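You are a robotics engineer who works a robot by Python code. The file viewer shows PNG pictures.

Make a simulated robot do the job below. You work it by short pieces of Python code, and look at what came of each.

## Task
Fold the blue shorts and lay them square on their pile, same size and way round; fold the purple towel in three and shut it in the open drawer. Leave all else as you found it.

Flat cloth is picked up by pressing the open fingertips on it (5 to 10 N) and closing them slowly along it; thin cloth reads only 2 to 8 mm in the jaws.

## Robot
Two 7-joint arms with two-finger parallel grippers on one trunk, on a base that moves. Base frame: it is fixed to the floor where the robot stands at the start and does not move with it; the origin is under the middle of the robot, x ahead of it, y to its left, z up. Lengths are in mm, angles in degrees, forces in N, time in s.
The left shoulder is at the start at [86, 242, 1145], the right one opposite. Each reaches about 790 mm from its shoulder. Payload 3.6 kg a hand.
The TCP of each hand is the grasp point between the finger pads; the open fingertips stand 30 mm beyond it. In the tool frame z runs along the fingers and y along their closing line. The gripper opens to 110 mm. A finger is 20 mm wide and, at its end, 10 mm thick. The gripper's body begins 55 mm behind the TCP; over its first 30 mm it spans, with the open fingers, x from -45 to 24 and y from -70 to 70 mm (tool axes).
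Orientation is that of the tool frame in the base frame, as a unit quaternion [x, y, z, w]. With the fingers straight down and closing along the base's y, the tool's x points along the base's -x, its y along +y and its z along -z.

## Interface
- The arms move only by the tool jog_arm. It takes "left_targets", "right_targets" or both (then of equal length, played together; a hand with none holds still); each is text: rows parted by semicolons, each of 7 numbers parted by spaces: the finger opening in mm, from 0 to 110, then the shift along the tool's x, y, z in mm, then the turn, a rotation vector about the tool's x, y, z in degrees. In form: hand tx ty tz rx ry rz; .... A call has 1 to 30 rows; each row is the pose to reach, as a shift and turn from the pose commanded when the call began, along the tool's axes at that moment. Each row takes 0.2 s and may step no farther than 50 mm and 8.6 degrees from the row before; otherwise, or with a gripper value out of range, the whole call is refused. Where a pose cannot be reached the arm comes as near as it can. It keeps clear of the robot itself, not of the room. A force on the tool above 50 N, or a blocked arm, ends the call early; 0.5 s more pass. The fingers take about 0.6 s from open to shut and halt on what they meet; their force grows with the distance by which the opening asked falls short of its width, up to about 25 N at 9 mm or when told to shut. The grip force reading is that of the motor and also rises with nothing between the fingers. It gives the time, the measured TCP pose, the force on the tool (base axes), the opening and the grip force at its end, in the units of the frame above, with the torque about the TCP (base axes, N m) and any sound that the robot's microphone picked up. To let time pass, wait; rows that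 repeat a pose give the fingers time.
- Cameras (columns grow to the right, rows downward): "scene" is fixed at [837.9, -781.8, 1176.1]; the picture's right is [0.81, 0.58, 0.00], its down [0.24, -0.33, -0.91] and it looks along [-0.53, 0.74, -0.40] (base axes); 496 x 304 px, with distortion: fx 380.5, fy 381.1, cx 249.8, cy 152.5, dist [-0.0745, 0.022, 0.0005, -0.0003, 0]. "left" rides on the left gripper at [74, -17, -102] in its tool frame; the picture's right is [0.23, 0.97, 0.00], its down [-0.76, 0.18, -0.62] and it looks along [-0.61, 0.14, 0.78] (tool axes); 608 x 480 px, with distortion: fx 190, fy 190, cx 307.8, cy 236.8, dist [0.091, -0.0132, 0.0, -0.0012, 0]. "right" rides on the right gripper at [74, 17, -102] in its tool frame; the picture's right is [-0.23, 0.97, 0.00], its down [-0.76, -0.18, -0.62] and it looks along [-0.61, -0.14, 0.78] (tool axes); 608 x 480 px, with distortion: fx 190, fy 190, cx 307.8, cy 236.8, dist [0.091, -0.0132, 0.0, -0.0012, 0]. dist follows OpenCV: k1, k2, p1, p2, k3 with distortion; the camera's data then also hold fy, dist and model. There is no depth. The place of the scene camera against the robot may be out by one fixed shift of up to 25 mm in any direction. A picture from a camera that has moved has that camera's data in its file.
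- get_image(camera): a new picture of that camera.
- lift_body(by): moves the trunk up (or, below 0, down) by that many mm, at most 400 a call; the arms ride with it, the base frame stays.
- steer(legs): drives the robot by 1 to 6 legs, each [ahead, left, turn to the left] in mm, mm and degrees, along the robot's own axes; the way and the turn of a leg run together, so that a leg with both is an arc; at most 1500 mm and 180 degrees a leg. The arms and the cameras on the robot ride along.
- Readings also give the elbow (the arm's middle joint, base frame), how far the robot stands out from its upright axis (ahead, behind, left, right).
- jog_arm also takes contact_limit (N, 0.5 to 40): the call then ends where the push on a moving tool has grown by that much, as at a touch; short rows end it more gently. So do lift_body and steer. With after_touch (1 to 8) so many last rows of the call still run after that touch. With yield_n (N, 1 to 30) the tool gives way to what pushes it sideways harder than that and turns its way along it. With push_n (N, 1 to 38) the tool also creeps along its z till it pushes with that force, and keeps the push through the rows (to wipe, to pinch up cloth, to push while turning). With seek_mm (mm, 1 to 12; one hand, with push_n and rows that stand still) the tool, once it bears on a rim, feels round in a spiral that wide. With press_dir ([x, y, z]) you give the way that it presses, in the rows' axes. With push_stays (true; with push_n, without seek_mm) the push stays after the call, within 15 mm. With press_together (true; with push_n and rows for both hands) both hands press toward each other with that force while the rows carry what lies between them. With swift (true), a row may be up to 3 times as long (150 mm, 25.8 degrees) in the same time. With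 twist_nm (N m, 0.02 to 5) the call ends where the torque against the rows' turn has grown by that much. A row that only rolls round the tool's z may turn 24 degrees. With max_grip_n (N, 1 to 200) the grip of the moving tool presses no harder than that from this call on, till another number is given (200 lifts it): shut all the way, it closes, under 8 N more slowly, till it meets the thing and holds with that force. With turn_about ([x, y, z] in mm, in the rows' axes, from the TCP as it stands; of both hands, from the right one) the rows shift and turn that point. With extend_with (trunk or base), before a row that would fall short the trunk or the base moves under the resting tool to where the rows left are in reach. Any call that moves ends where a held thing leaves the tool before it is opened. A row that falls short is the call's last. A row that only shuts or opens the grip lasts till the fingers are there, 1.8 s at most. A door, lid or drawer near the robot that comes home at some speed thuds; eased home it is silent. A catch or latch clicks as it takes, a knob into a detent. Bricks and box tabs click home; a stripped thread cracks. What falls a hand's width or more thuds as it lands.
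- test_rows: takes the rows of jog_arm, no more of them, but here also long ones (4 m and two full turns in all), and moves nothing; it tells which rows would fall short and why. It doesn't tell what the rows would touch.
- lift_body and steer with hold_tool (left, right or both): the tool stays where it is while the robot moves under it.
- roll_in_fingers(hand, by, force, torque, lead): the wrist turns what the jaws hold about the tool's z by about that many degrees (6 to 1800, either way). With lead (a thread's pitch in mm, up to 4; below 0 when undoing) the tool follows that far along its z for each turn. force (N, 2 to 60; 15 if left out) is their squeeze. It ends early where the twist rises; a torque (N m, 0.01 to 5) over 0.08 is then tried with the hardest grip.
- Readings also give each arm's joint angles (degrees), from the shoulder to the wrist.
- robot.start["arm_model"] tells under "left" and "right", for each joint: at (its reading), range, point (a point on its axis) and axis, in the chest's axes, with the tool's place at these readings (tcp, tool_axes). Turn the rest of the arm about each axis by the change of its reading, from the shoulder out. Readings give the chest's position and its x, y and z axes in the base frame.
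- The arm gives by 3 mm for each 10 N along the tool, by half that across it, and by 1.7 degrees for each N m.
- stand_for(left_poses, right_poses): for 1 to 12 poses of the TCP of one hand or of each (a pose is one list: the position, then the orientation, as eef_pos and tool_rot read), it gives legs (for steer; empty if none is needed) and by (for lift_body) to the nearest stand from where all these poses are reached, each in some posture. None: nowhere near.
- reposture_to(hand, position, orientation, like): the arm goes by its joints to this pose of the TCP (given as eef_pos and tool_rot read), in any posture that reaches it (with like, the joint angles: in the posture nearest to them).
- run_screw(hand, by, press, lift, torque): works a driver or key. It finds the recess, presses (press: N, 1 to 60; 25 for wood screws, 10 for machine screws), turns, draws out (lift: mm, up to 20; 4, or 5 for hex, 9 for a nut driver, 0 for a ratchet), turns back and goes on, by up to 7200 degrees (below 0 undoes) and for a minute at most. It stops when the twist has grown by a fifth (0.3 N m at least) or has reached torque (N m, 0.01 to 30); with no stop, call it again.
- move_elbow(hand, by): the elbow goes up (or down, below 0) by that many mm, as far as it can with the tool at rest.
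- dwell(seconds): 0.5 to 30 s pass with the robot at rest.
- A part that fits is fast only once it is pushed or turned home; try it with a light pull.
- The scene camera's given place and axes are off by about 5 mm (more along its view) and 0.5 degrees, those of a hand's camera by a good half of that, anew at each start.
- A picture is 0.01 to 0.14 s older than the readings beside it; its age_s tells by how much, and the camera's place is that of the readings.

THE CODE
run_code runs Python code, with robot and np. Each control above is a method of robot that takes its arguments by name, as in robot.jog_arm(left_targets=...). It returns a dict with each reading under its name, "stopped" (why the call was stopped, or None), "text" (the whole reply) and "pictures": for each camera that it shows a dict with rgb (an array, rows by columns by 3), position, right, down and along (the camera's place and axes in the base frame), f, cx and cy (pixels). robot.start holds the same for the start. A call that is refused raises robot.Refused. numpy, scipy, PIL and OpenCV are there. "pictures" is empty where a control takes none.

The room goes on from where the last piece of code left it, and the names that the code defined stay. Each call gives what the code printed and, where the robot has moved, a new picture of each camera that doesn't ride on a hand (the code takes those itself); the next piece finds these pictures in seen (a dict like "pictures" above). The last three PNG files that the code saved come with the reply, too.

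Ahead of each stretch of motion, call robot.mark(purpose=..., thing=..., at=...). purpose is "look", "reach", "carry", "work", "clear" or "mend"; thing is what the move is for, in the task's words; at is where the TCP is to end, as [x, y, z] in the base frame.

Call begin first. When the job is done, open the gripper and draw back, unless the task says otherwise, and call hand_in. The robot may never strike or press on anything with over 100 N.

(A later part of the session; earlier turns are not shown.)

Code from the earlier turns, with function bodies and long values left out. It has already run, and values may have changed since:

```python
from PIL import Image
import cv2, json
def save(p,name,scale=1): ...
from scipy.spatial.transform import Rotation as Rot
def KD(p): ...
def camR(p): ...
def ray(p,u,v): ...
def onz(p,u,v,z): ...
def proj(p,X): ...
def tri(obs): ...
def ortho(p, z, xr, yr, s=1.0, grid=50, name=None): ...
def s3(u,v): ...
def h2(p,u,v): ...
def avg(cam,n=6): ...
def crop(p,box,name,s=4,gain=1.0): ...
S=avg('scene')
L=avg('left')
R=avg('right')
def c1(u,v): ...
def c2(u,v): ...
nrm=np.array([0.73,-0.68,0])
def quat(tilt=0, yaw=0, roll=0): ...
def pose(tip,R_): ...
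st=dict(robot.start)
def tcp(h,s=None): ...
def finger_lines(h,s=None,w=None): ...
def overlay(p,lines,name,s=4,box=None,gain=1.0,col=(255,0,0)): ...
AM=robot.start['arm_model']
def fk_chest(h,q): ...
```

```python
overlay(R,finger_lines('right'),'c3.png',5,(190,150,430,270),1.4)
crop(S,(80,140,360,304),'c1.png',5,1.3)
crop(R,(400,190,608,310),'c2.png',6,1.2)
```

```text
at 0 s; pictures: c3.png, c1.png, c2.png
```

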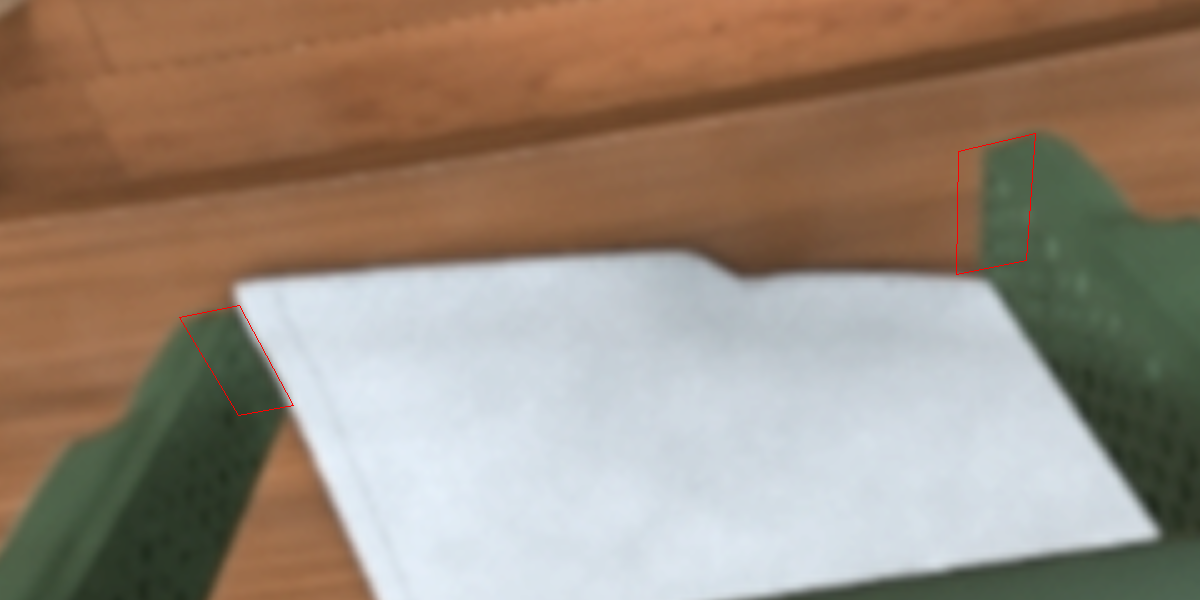

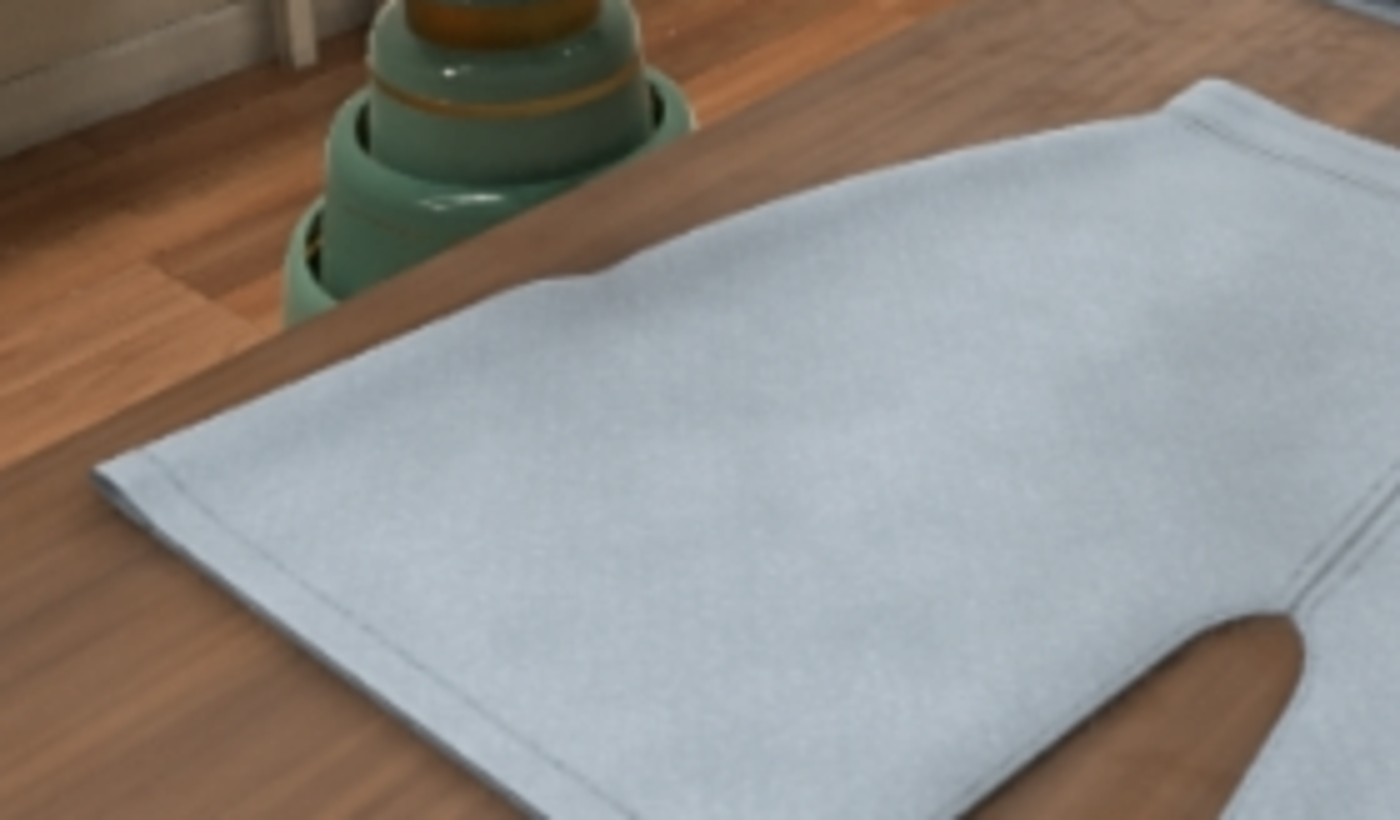

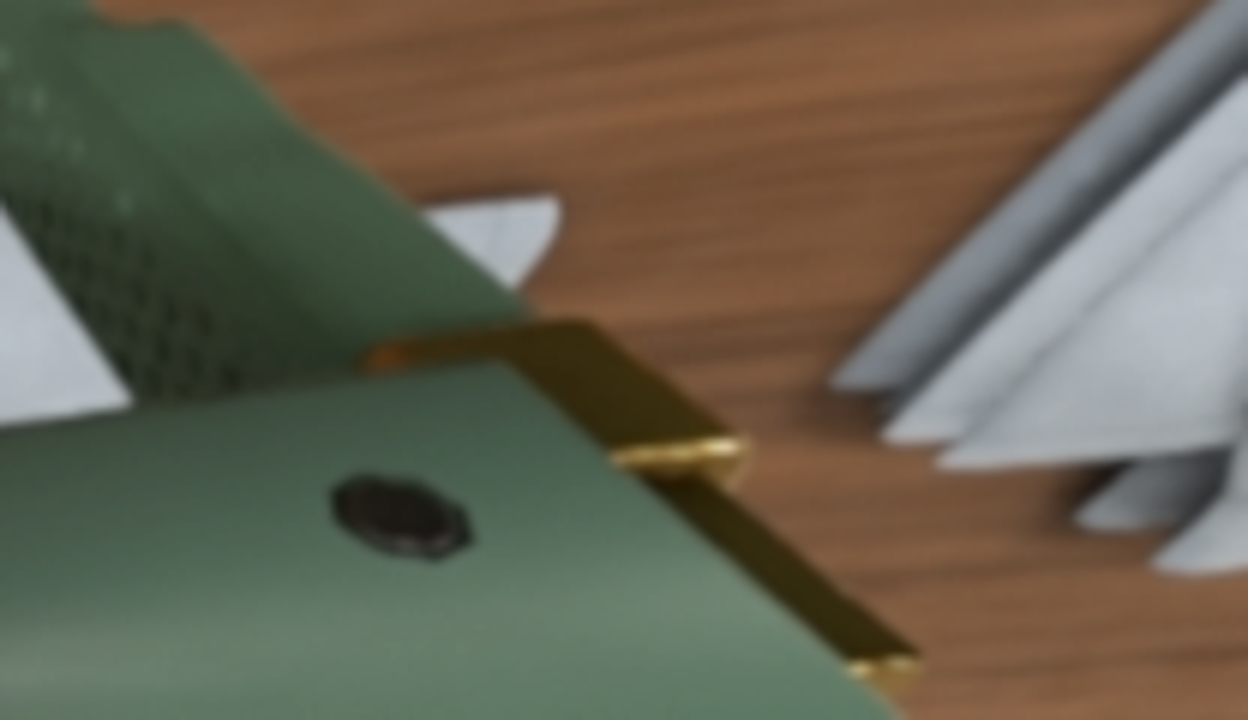

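```python
from scipy.optimize import least_squares
def cr(box0,s,u,v): return (box0[0]+(u+.5)/s-.5, box0[1]+(v+.5)/s-.5)
def adj_world(p,d):
    q=dict(p); q['position']=np.array(p['position'])+d[:3]; Rr=Rot.from_rotvec(np.radians(d[3:6]))
    for k in ('right','down','along'): q[k]=Rr.apply(np.array(p[k],float))
    return q
def adj_cam(p,d):
    M=camR(p).T; return adj_world(p,np.r_[M@d[:3],M@d[3:6]])
pl,Rl=tcp('left'); pr,Rr_=tcp('right')
known=[('L',pl+Rl.apply([10,-55,30]),cr((190,150),5,243,172)),('L',pl+Rl.apply([-10,-55,30]),cr((190,150),5,243,290)),
('L',pl+Rl.apply([10,55,30]),cr((190,150),5,983,329)),('L',pl+Rl.apply([-10,55,30]),cr((190,150),5,930,423)),
('R',pr+Rr_.apply([10,55,30]),cr((190,150),5,984,147)),('R',pr+Rr_.apply([-10,55,30]),cr((190,150),5,982,272)),
('R',pr+Rr_.apply([10,-55,30]),cr((190,150),5,240,305)),('R',pr+Rr_.apply([-10,-55,30]),cr((190,150),5,290,405)),
('S',pl+Rl.apply([0,-60,30]),cr((300,10),8,185,414)),('S',pl+Rl.apply([0,60,30]),cr((300,10),8,361,355)),
('S',pr+Rr_.apply([0,-60,30]),cr((70,30),8,256,498))]
def C1(u,v): return cr((316,85),8,u,v)
def C2(u,v): return cr((300,115),5,u,v)
def C3(u,v): return cr((400,190),6,u,v)
def C4(u,v): return cr((80,140),5,u,v)
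def H2(u,v): return cr((0,0),2,u,v)
pts={'waistc':dict(S=C4(1207,77),L=H2(513,292),R=C3(557,197)),
'crotch':dict(S=C4(1285,613),L=H2(155,403)),
'hem':dict(S=C4(92,470),R=cr((190,150),5,233,285)),
'foldRtop':dict(S=C1(122,298),L=C2(372,120)),'foldRbot':dict(S=C1(84,345),L=C2(372,66)),'foldL':dict(S=C1(450,120),L=C2(1133,372)),
'waistR':dict(S=C1(1030,440),L=C2(252,768),R=C3(1152,566)),'waistRlow':dict(S=C1(995,498),L=C2(228,724),R=C3(1075,521)),
'hem1':dict(S=C1(692,488),L=C2(104,607),R=C3(936,463)),'hem2':dict(S=C1(628,500),L=C2(72,572),R=C3(881,437)),'hem3':dict(S=C1(570,545),L=C2(62,522),R=C3(830,386)),
'tcorner':dict(S=C1(292,126),L=H2(1195,265))}
cams0=dict(S=S,L=L,R=R)
X0=np.array([tri([(cams0[c],*uv) for c,uv in o.items()])[0] for o in pts.values()])
def unpack(x): return dict(S=adj_world(S,x[:6]),L=adj_cam(L,x[6:12]),R=adj_cam(R,x[12:18])),x[18:].reshape(-1,3)
def res(x):
    cs,X=unpack(x); r=[]
    for c,P,uv in known: r+=list((proj(cs[c],P)[0]-uv)/(1.5 if c=='S' else 1.0))
    for o,P in zip(pts.values(),X):
        for c,uv in o.items(): r+=list((proj(cs[c],P)[0]-uv)/0.8)
    r+=list(x[:3]/15)+list(x[3:6]/0.4)
    for k in (6,12): r+=list(x[k:k+3]/3)+list(x[k+3:k+6]/0.4)
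    return np.array(r)
sol=least_squares(res,np.r_[np.zeros(18),X0.ravel()],loss='soft_l1')
print(sol.x[:18].round(2).reshape(3,6)); cs,X=unpack(sol.x)
for n,P in zip(pts,X): print(n,P.round())
print(np.abs(res(sol.x)).round(1))
CAL=dict(scene=sol.x[:6],left=sol.x[6:12],right=sol.x[12:18])
```

```text
[[ 10.06  -9.18 -13.21   0.12  -0.39   0.27]
 [ -3.39  -3.48   4.72   0.51  -0.26   0.17]
 [ -1.65  -1.11   4.48  -0.25   0.     0.1 ]]
waistc [517. -61. 806.]
crotch [ 698. -368.  800.]
hem [ 365. -534.  801.]
foldRtop [462. 109. 828.]
foldRbot [451. 109. 809.]
foldL [482. 374. 834.]
waistR [736. 180. 823.]
waistRlow [730. 170. 805.]
hem1 [660.  84. 820.]
hem2 [646.  66. 817.]
hem3 [633.  59. 802.]
tcorner [397. 426. 803.]
[0.1 0.4 0.3 1.2 0.  0.9 1.  0.6 0.1 0.7 0.6 0.1 0.3 0.  0.9 0.4 0.2 0.3
 0.2 0.3 1.1 0.4 1.6 0.9 0.3 0.  0.3 1.1 0.4 0.  0.1 0.4 0.3 0.  0.3 0.1
 0.3 0.1 0.  0.1 0.3 0.  0.  0.1 0.4 0.2 0.1 0.2 0.3 0.3 0.2 0.4 0.  0.1
 0.5 0.1 0.6 0.8 0.4 0.1 0.2 0.6 0.1 0.  0.3 0.2 0.1 0.3 0.2 0.4 0.2 0.2
 0.  0.3 0.2 0.  0.3 0.  0.1 0.1 0.  0.1 0.7 0.6 0.9 0.3 1.  0.7 1.1 1.2
 1.6 1.3 0.7 0.4 0.6 0.4 1.5 0.6 0.  0.3]
at 0 s; pictures: none, as the robot has not moved
```

```python
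def fix(p,cam): return adj_world(p,CAL['scene']) if cam=='scene' else adj_cam(p,CAL[cam])
def pic(cam,n=3): return fix(avg(cam,n),cam)
S0,L0,R0=fix(S,'scene'),fix(L,'left'),fix(R,'right')
ortho(S0,802,(300,1100),(-700,500),1.1,name='o_s.png')
ortho(L0,802,(300,1100),(-700,500),1.1,name='o_l.png')
ortho(R0,0,(-500,1200),(-2400,600),0.45,grid=200,name='o_r.png');
```

```text
at 0 s; pictures: o_s.png, o_l.png, o_r.png
```

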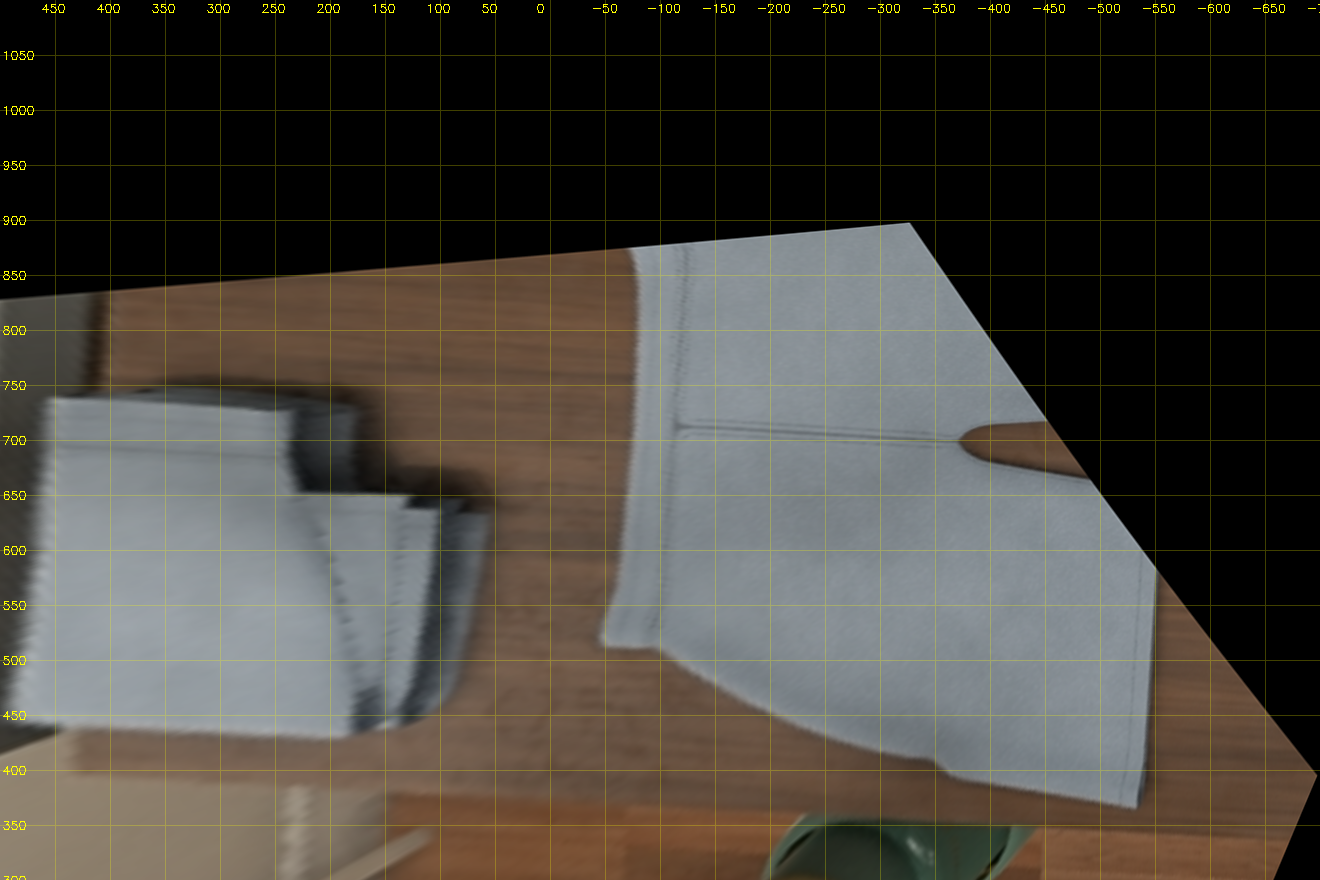

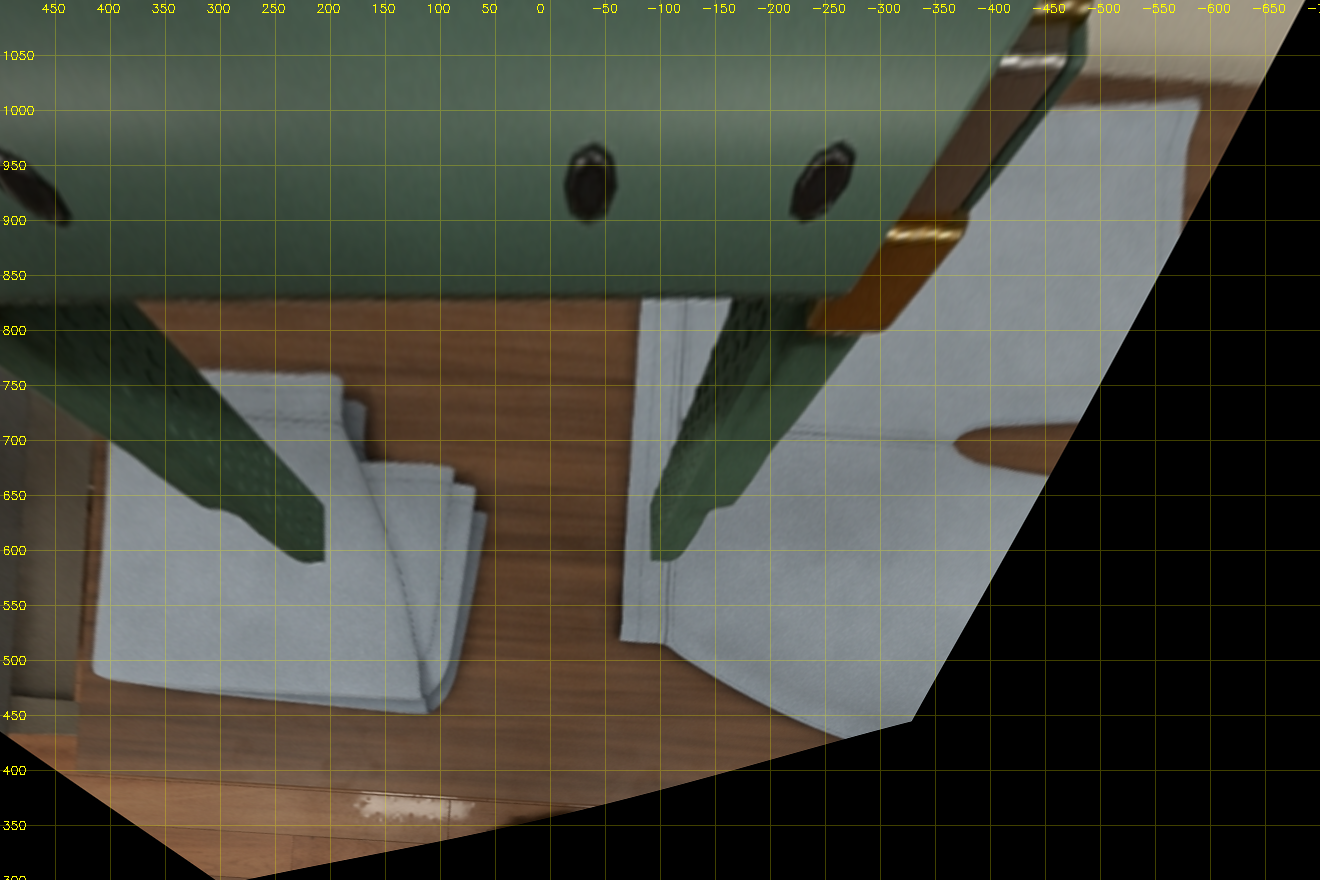

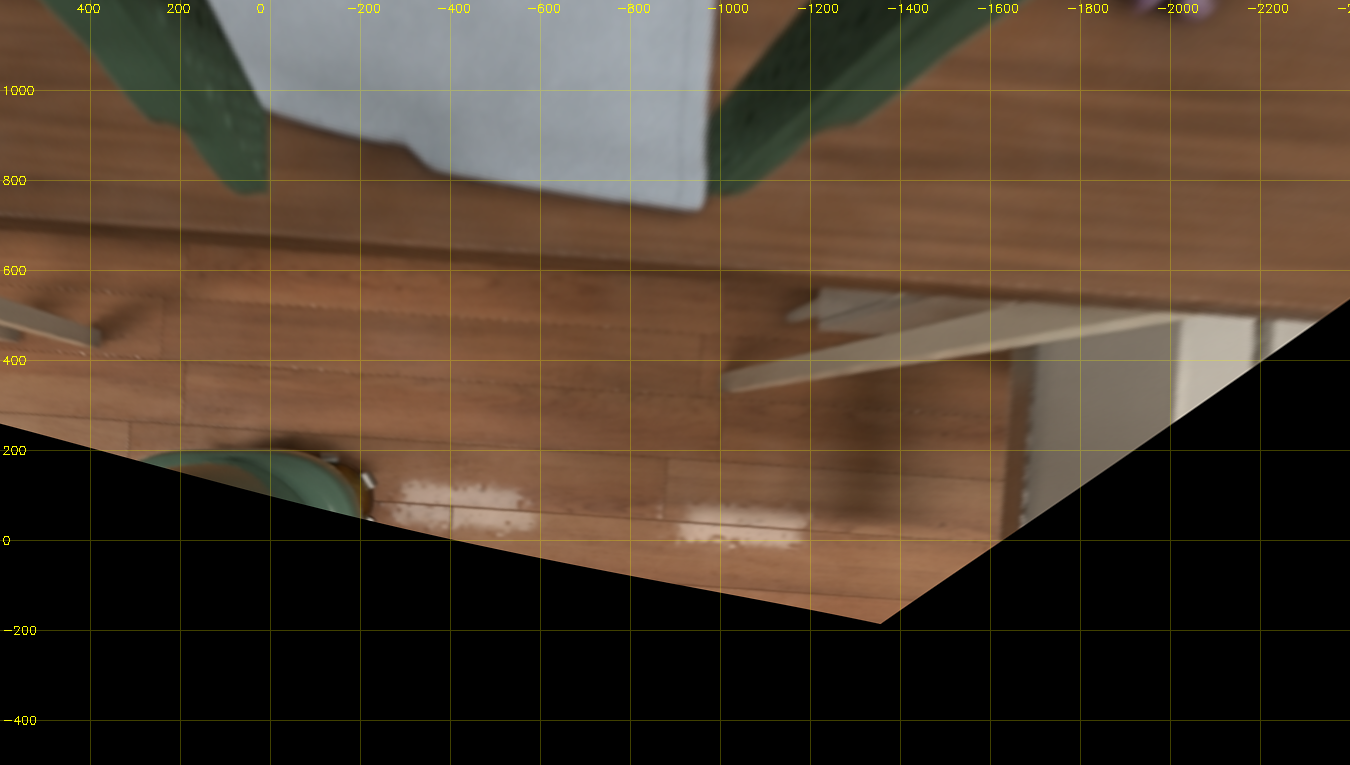

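```python
from scipy.interpolate import PchipInterpolator, CubicSpline
from scipy.spatial.transform import Slerp
A=lambda *a: np.array(a,float)
TZ=798.
def upd(r,quiet=False):
    for k,v in r.items():
        if k not in('pictures',): st[k]=v
    if not quiet: brief(r)
    return r
def brief(r):
    print('t',r.get('time'),'stopped:',r.get('stopped'))
    for h in('left','right'):
        if h+'_eef_pos' in r: print(' ',h,r[h+'_eef_pos'],'tip',tip(h,r).round(1),'F',r[h+'_force'],'w',r[h+'_width'],'g',r[h+'_grasp_force'],'q',np.round(r[h+'_joint angles']).astype(int).tolist())
    keys=('left_','right_','time','trunk travel','stands out','chest axes')
    print('  |',' | '.join(l for l in r['text'].split('\n') if l and not l.startswith(keys)))
def tip(h,s=None):
    p,R_=tcp(h,s); return p+R_.apply([0,0,30])
def rows(h,poses,start=None):
    p0,R0_=start or tcp(h); out=[]
    for t,R_,w in poses:   # t = fingertip point
        p=np.asarray(t,float)-R_.apply([0,0,30])
        d=R0_.inv().apply(p-p0); rv=np.degrees((R0_.inv()*R_).as_rotvec())
        out.append('%.1f %.1f %.1f %.1f %.2f %.2f %.2f'%(w,*d,*rv))
    return '; '.join(out)
def ease(t): return 0.5*t+0.5*(3*t*t-2*t**3)
def path(h,keys,n,w0=None,ts=None,ez=ease,start=None):
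    s0=start or (tip(h),tcp(h)[1],W[h] if w0 is None else w0)
    ks=[s0]+list(keys); P=np.array([k[0] for k in ks],float); Rs=Rot.concatenate([k[1] for k in ks]); ws=np.array([k[2] for k in ks],float)
    if ts is None:
        d=np.array([max(np.linalg.norm(P[i+1]-P[i])/50,np.degrees((Rs[i].inv()*Rs[i+1]).magnitude())/8.6,0.05) for i in range(len(ks)-1)])
        ts=np.r_[0,np.cumsum(d)]/d.sum()
    else: ts=np.r_[0,ts]
    t=np.clip(ez(np.arange(1,n+1)/n),0,1); ts[-1]=1
    PP=PchipInterpolator(ts,P)(t) if len(ks)>2 else P[0]+np.outer(t,P[1]-P[0])
    RR=Slerp(ts,Rs)(t); WW=np.interp(t,ts,ws)
    return [(PP[i],RR[i],WW[i]) for i in range(n)]
W=dict(left=110.,right=110.)
def steps(h,poses):
    p0,R0_=tcp(h); m=a=0
    for t,R_,w in poses:
        p=np.asarray(t)-R_.apply([0,0,30]); m=max(m,np.linalg.norm(p-p0)); a=max(a,np.degrees((R0_.inv()*R_).magnitude())); p0,R0_=p,R_
    return round(m,1),round(a,1)
def jog(left=None,right=None,quiet=False,**kw):
    if left: kw['left_targets']=rows('left',left)
    if right: kw['right_targets']=rows('right',right)
    r=robot.jog_arm(**kw)
    if left: W['left']=left[-1][2]
    if right: W['right']=right[-1][2]
    return upd(r,quiet)
def test(left=None,right=None):
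    kw={}
    if left: kw['left_targets']=rows('left',left); print('L steps',steps('left',left))
    if right: kw['right_targets']=rows('right',right); print('R steps',steps('right',right))
    r=robot.test_rows(**kw); print(r['text']); return r
def mark(purpose,thing,at): robot.mark(purpose=purpose,thing=thing,at=[float(round(x)) for x in at])
ang=-2.7; nv=A(np.cos(np.radians(ang)),np.sin(np.radians(ang)),0); uv_=A(nv[1],-nv[0],0); UP=A(0,0,1)
Rp=quat(yaw=-90+ang); print(Rp.as_matrix().round(2))
gL=A(517,-61,TZ)+22*uv_+37*nv; gR=A(365,-534,TZ)-20*uv_+41*nv; print(gL,gR)
pL=path('left',[(gL+55*UP,Rp,50)],15); pR=path('right',[(gR+55*UP,Rp,50)],15)
test(pL,pR)
test(pL+[(gL,Rp,50),(gL-200*nv+60*UP,Rp,0),(gL-25*nv+135*UP,Rp,0)],pR+[(gR,Rp,50),(gR-200*nv+80*UP,Rp,0),(gR+100*nv+260*UP,Rp,0)]);
```

```text
[[ 0.05  1.    0.  ]
 [ 1.   -0.05  0.  ]
 [ 0.    0.   -1.  ]]
[552.92258346 -84.71851593 798.        ] [ 406.89661389 -515.95356698  798.        ]
L steps (np.float64(16.8), np.float64(7.8))
R steps (np.float64(19.4), np.float64(7.7))
every row is in reach
L steps (np.float64(208.8), np.float64(7.8))
R steps (np.float64(349.9), np.float64(7.7))
every row is in reach
at 0 s; pictures: scene
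```

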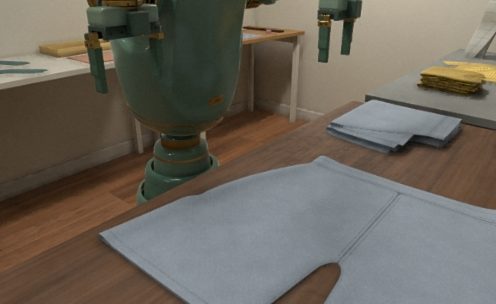

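```python
mark('reach','blue shorts',gL+30*UP)
jog(pL,pR)
def look(cams=('left','right'),s=2,n=3,rot=False):
    out={}
    for c in cams:
        out[c]=pic(c,n); save(out[c],c+'.png',s if c!='scene' else 3)
    return out
V1=look()
```

```text
t 4.4 stopped: None
  left [552.4, -85.1, 882.7] tip [552.4 -85.1 852.7] F [0.7, 0.9, -0.2] w 50.2 g 0.0 q [83, -13, -72, 47, 101, -115, 2]
  right [406.3, -515.7, 883.1] tip [ 406.2 -515.7  853.1] F [-2.8, 2.2, 3.6] w 50.2 g 0.1 q [-17, 106, 1, 101, -100, 72, -95]
  | left joints allow a turn about the tool's z of: [170.0, -170.0] | right joints allow a turn about the tool's z of: [270.0, -70.0] | robot x, y, heading: [-1.4, -0.6, 0.1] | chest position: [66.8, -0.2, 1148.5]
at 4 s; pictures: scene, left.png, right.png
```

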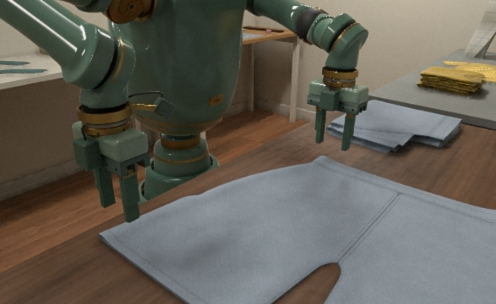

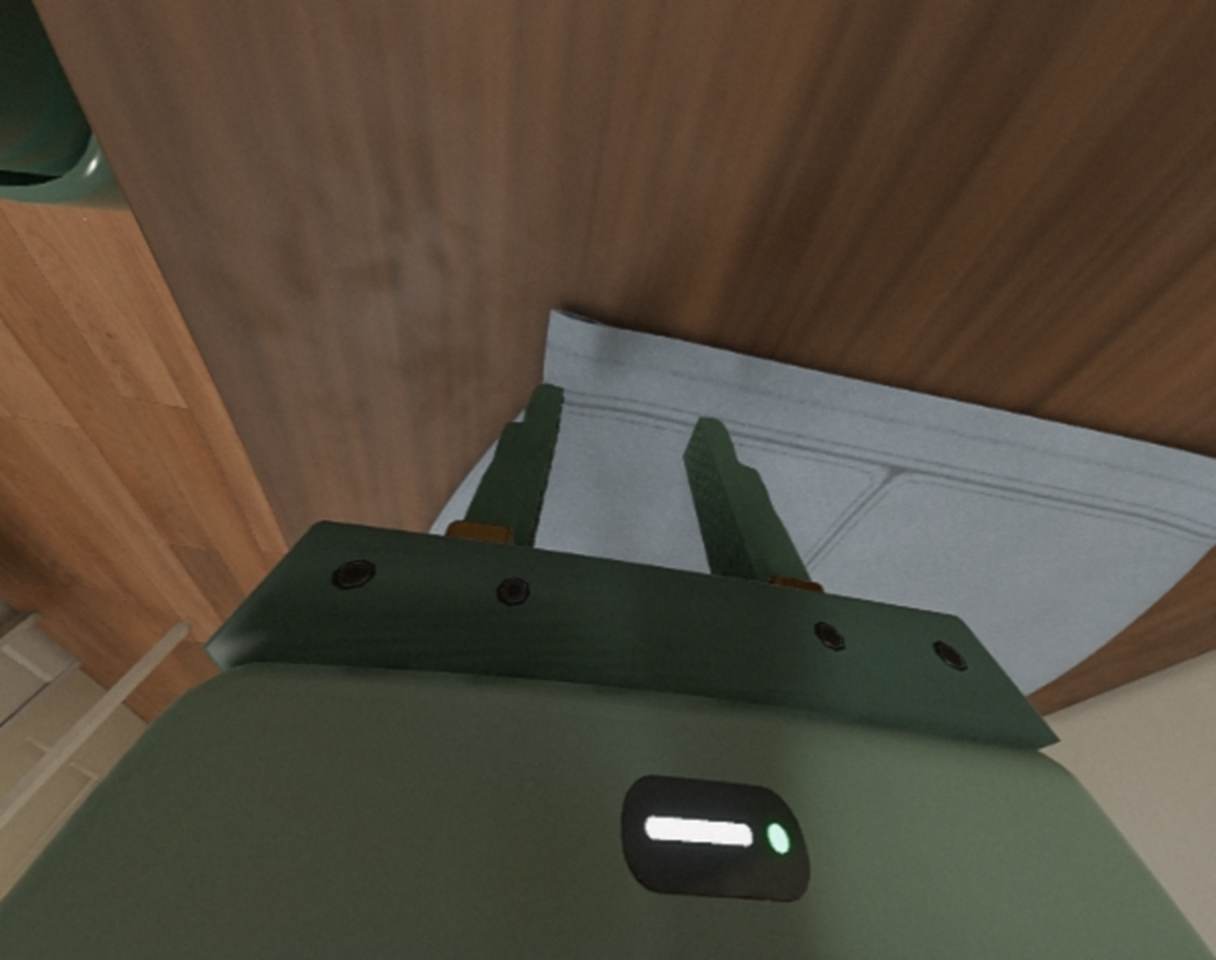

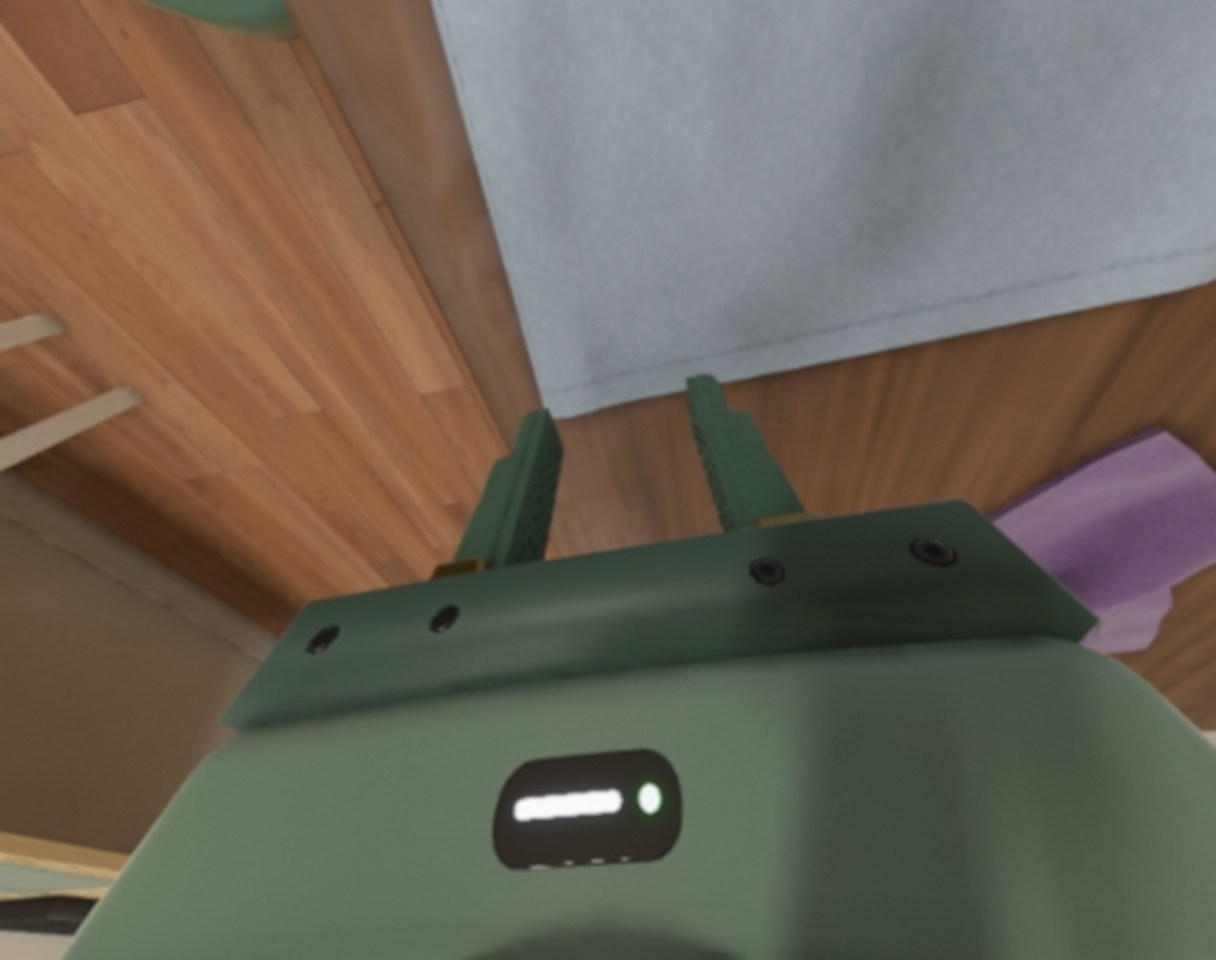

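```python
def draw_o(im,lines,xr,yr,s,col=(255,0,0),closed=False):
    for l in lines:
        l=np.asarray(l,float); q=np.stack([(yr[1]-l[:,1])*s,(xr[1]-l[:,0])*s],1)
        cv2.polylines(im,[np.round(q).astype(np.int32)],closed,col,1)
    return im
def oview(p,z,xr,yr,s,name,lines=(),grid=50):
    im=ortho(p,z,xr,yr,s,grid); draw_o(im,lines,xr,yr,s); Image.fromarray(im).save(name); return im
oview(V1['left'],802,(330,1050),(-500,50),1.4,'o_l.png',finger_lines('left'))
oview(V1['right'],802,(250,1050),(-1050,-400),1.3,'o_r.png',finger_lines('right'))
print(tri([(V1['left'],*H2(552,310)),(S0,*C4(1207,77)),(L0,*H2(513,292))]))
print(tri([(V1['right'],*H2(553,418)),(S0,*C4(92,470)),(R0,*cr((190,150),5,233,285))]))
print(tri([(V1['left'],*H2(893,472)),(S0,*cr((0,0),3,1197,579))]))
```

```text
(array([517.61700751, -60.99988377, 808.2712756 ]), [0.6, 1.8, 1.3])
(array([ 364.75918706, -534.26861979,  802.2444241 ]), [1.9, 1.4, 0.6])
(array([ 712.73332087, -118.8029302 ,  803.60259415]), [0.1, 0.1])
at 4 s; pictures: o_l.png, o_r.png
```

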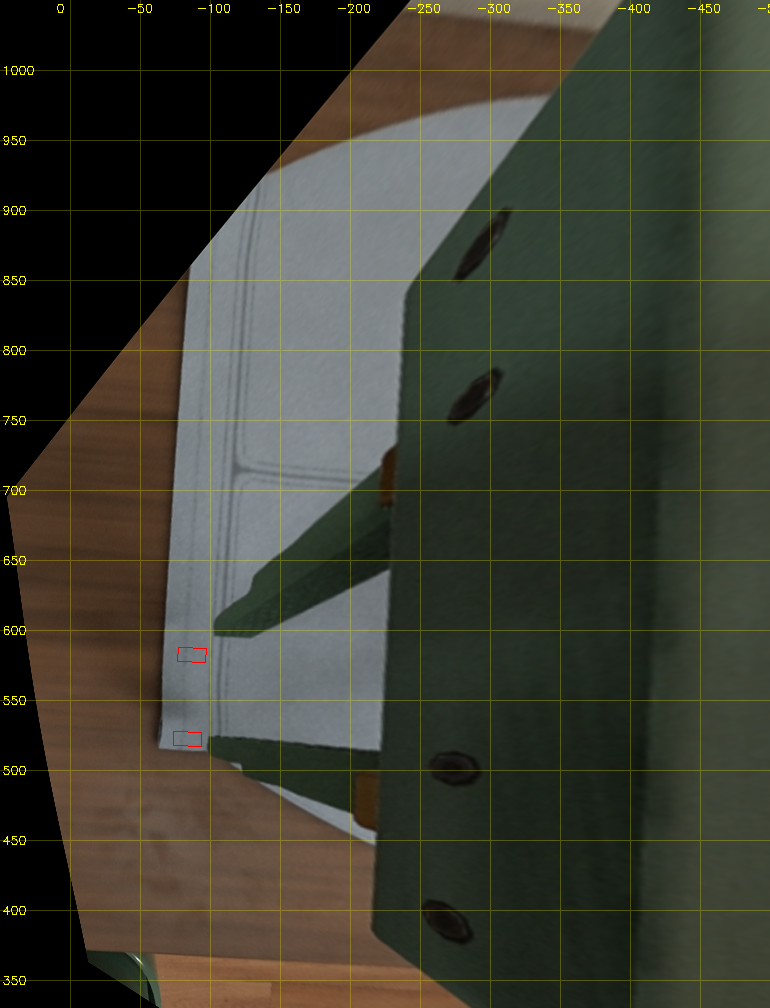

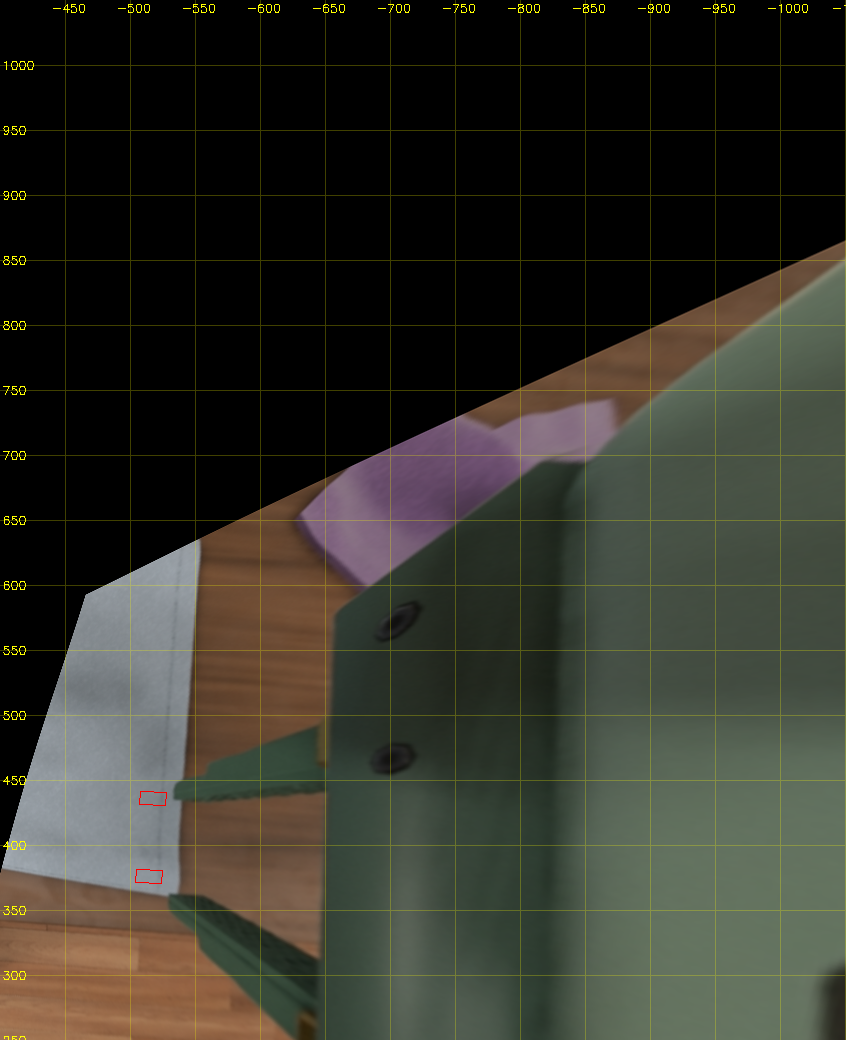

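```python
gL=gL-1*nv; gR=gR-3*nv
mark('reach','blue shorts',gL+32*UP)
jog(path('left',[(gL+12*UP,Rp,50)],4),path('right',[(gR+12*UP,Rp,50)],4))
def hold(h,ws):
    return [(tip(h),tcp(h)[1],w) for w in ws]
jog(hold('left',[50]*6),hold('right',[50]*6),push_n=8);
```

```text
t 5.8 stopped: None
  left [551.9, -85.1, 840.7] tip [551.9 -85.2 810.7] F [0.7, 0.6, 0.0] w 50.2 g 0.1 q [80, -15, -73, 43, 95, -109, -3]
  right [403.9, -516.1, 840.3] tip [ 404.1 -516.2  810.3] F [-2.8, 2.0, 3.5] w 50.2 g 0.0 q [-30, 105, 7, 99, -100, 64, -91]
  | left joints allow a turn about the tool's z of: [170.0, -170.0] | right joints allow a turn about the tool's z of: [260.0, -80.0] | robot x, y, heading: [-1.4, -0.6, 0.1] | chest position: [66.7, -0.3, 1148.5]
t 7.3 stopped: None
  left [552.3, -84.6, 835.1] tip [552.4 -84.6 805.1] F [0.2, 1.0, 8.4] w 50.1 g 0.0 q [79, -15, -73, 42, 94, -108, -4]
  right [403.2, -515.4, 835.2] tip [ 403.4 -515.5  805.2] F [-2.9, 1.9, 3.8] w 50.2 g 0.1 q [-31, 106, 8, 99, -99, 63, -91]
  | left joints allow a turn about the tool's z of: [160.0, -170.0] | right joints allow a turn about the tool's z of: [260.0, -80.0] | robot x, y, heading: [-1.4, -0.6, 0.1] | chest position: [66.1, -0.2, 1148.6]
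at 7 s; pictures: scene
```

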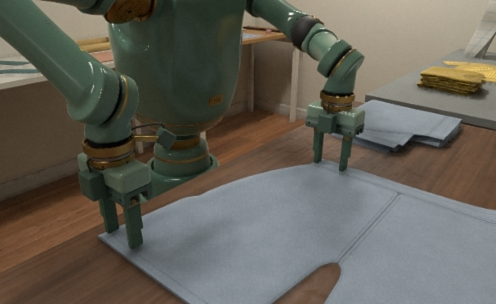

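```python
jog(hold('left',[50]*5),hold('right',[50]*5),push_n=9.5);
```

```text
t 8.7 stopped: None
  left [552.2, -84.6, 835.0] tip [552.3 -84.6 805. ] F [0.7, 0.9, 9.9] w 50.1 g 0.1 q [79, -15, -73, 42, 94, -108, -4]
  right [403.4, -515.6, 830.0] tip [ 403.6 -515.7  800. ] F [-3.0, 2.0, 5.9] w 50.2 g 0.1 q [-34, 106, 9, 98, -99, 62, -90]
  | left joints allow a turn about the tool's z of: [160.0, -170.0] | right joints allow a turn about the tool's z of: [260.0, -80.0] | robot x, y, heading: [-1.4, -0.6, 0.1] | chest position: [65.8, -0.0, 1148.6]
at 9 s; pictures: scene
```

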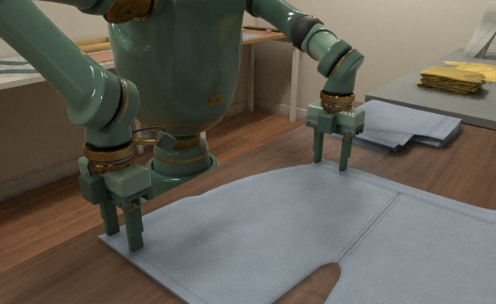

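```python
mark('work','blue shorts',gL+35*UP)
ws=[50]*4+[45,40,35,30,25,20,15,10,5,0,0]
jog(hold('left',ws),hold('right',ws),push_n=10)
V2=look()
```

```text
t 16.8 stopped: None
  left [552.0, -85.5, 835.2] tip [552.2 -85.5 805.2] F [1.2, 0.5, 9.9] w 7.4 g 6.8 q [79, -15, -73, 42, 94, -108, -4]
  right [404.8, -514.8, 830.0] tip [ 405.1 -514.8  800. ] F [-2.2, 2.7, 10.8] w 7.8 g 6.7 q [-34, 106, 9, 98, -98, 61, -91]
  | left joints allow a turn about the tool's z of: [160.0, -170.0] | right joints allow a turn about the tool's z of: [260.0, -80.0] | robot x, y, heading: [-1.4, -0.6, 0.1] | chest position: [65.9, 0.4, 1148.6]
at 17 s; pictures: scene, left.png, right.png
```

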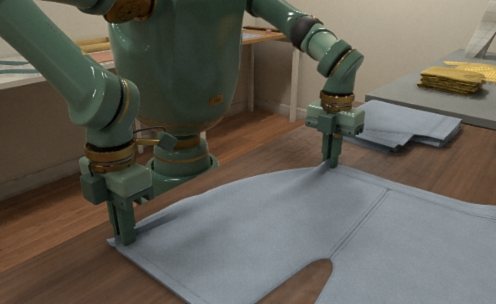

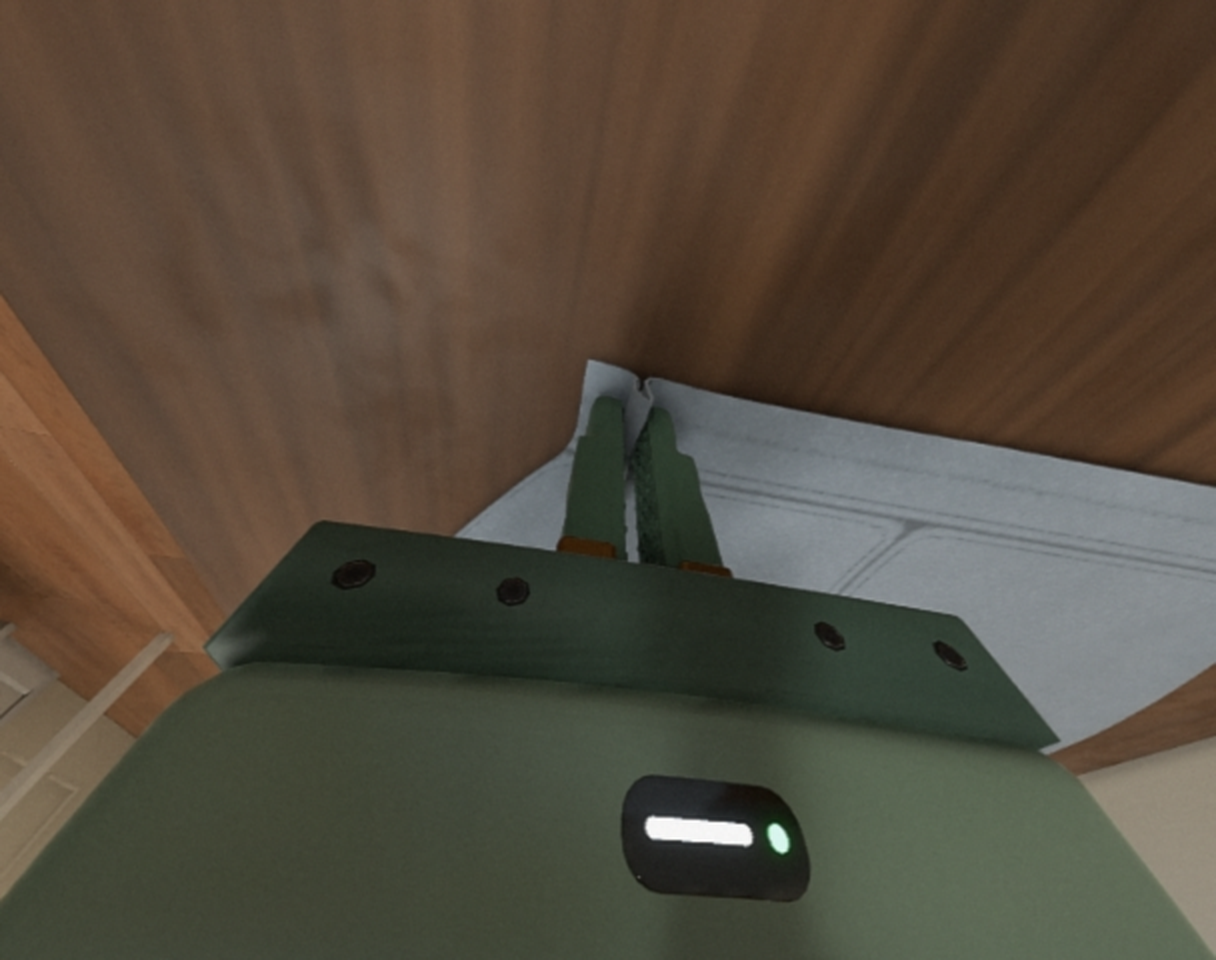

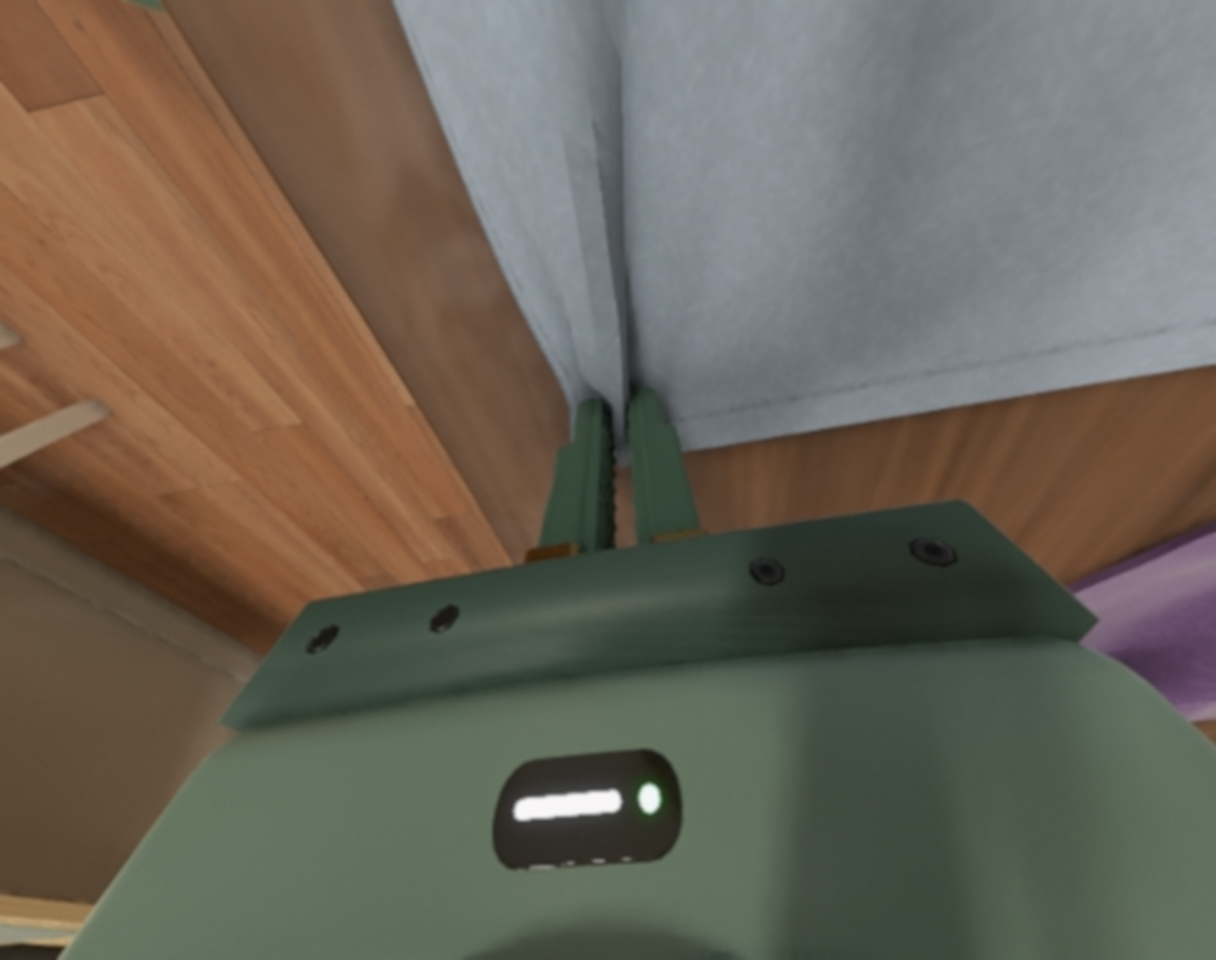

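```python
aL,aR=tip('left'),tip('right')
pL=path('left',[(aL+15*UP-15*nv,Rp,0),(aL+25*UP-160*nv,Rp,0)],12)
pR=path('right',[(aR+15*UP-15*nv,Rp,0),(aR+30*UP-160*nv,Rp,0)],12)
mark('work','blue shorts',pL[-1][0]+30*UP)
jog(pL,pR)
V3=look(); V3['scene']=pic('scene')
oview(V3['scene'],803,(200,950),(-700,100),1.3,'o_s.png',finger_lines('left')+finger_lines('right'));
```

```text
t 19.7 stopped: None
  left [392.2, -77.4, 856.9] tip [392.1 -77.4 826.9] F [0.7, -0.9, -0.4] w 6.7 g 6.0 q [77, 0, -84, 94, 108, -120, 40]
  right [245.3, -507.9, 858.1] tip [ 245.1 -508.1  828.1] F [-2.1, 3.5, 3.0] w 4.6 g 26.0 q [16, 122, -58, 126, -96, 38, -82]
  | left joints allow a turn about the tool's z of: [230.0, -140.0] | right joints allow a turn about the tool's z of: [260.0, -90.0] | robot x, y, heading: [-1.4, -0.6, 0.1] | chest position: [67.1, -0.3, 1148.5]
at 20 s; pictures: scene, left.png, right.png, o_s.png
```

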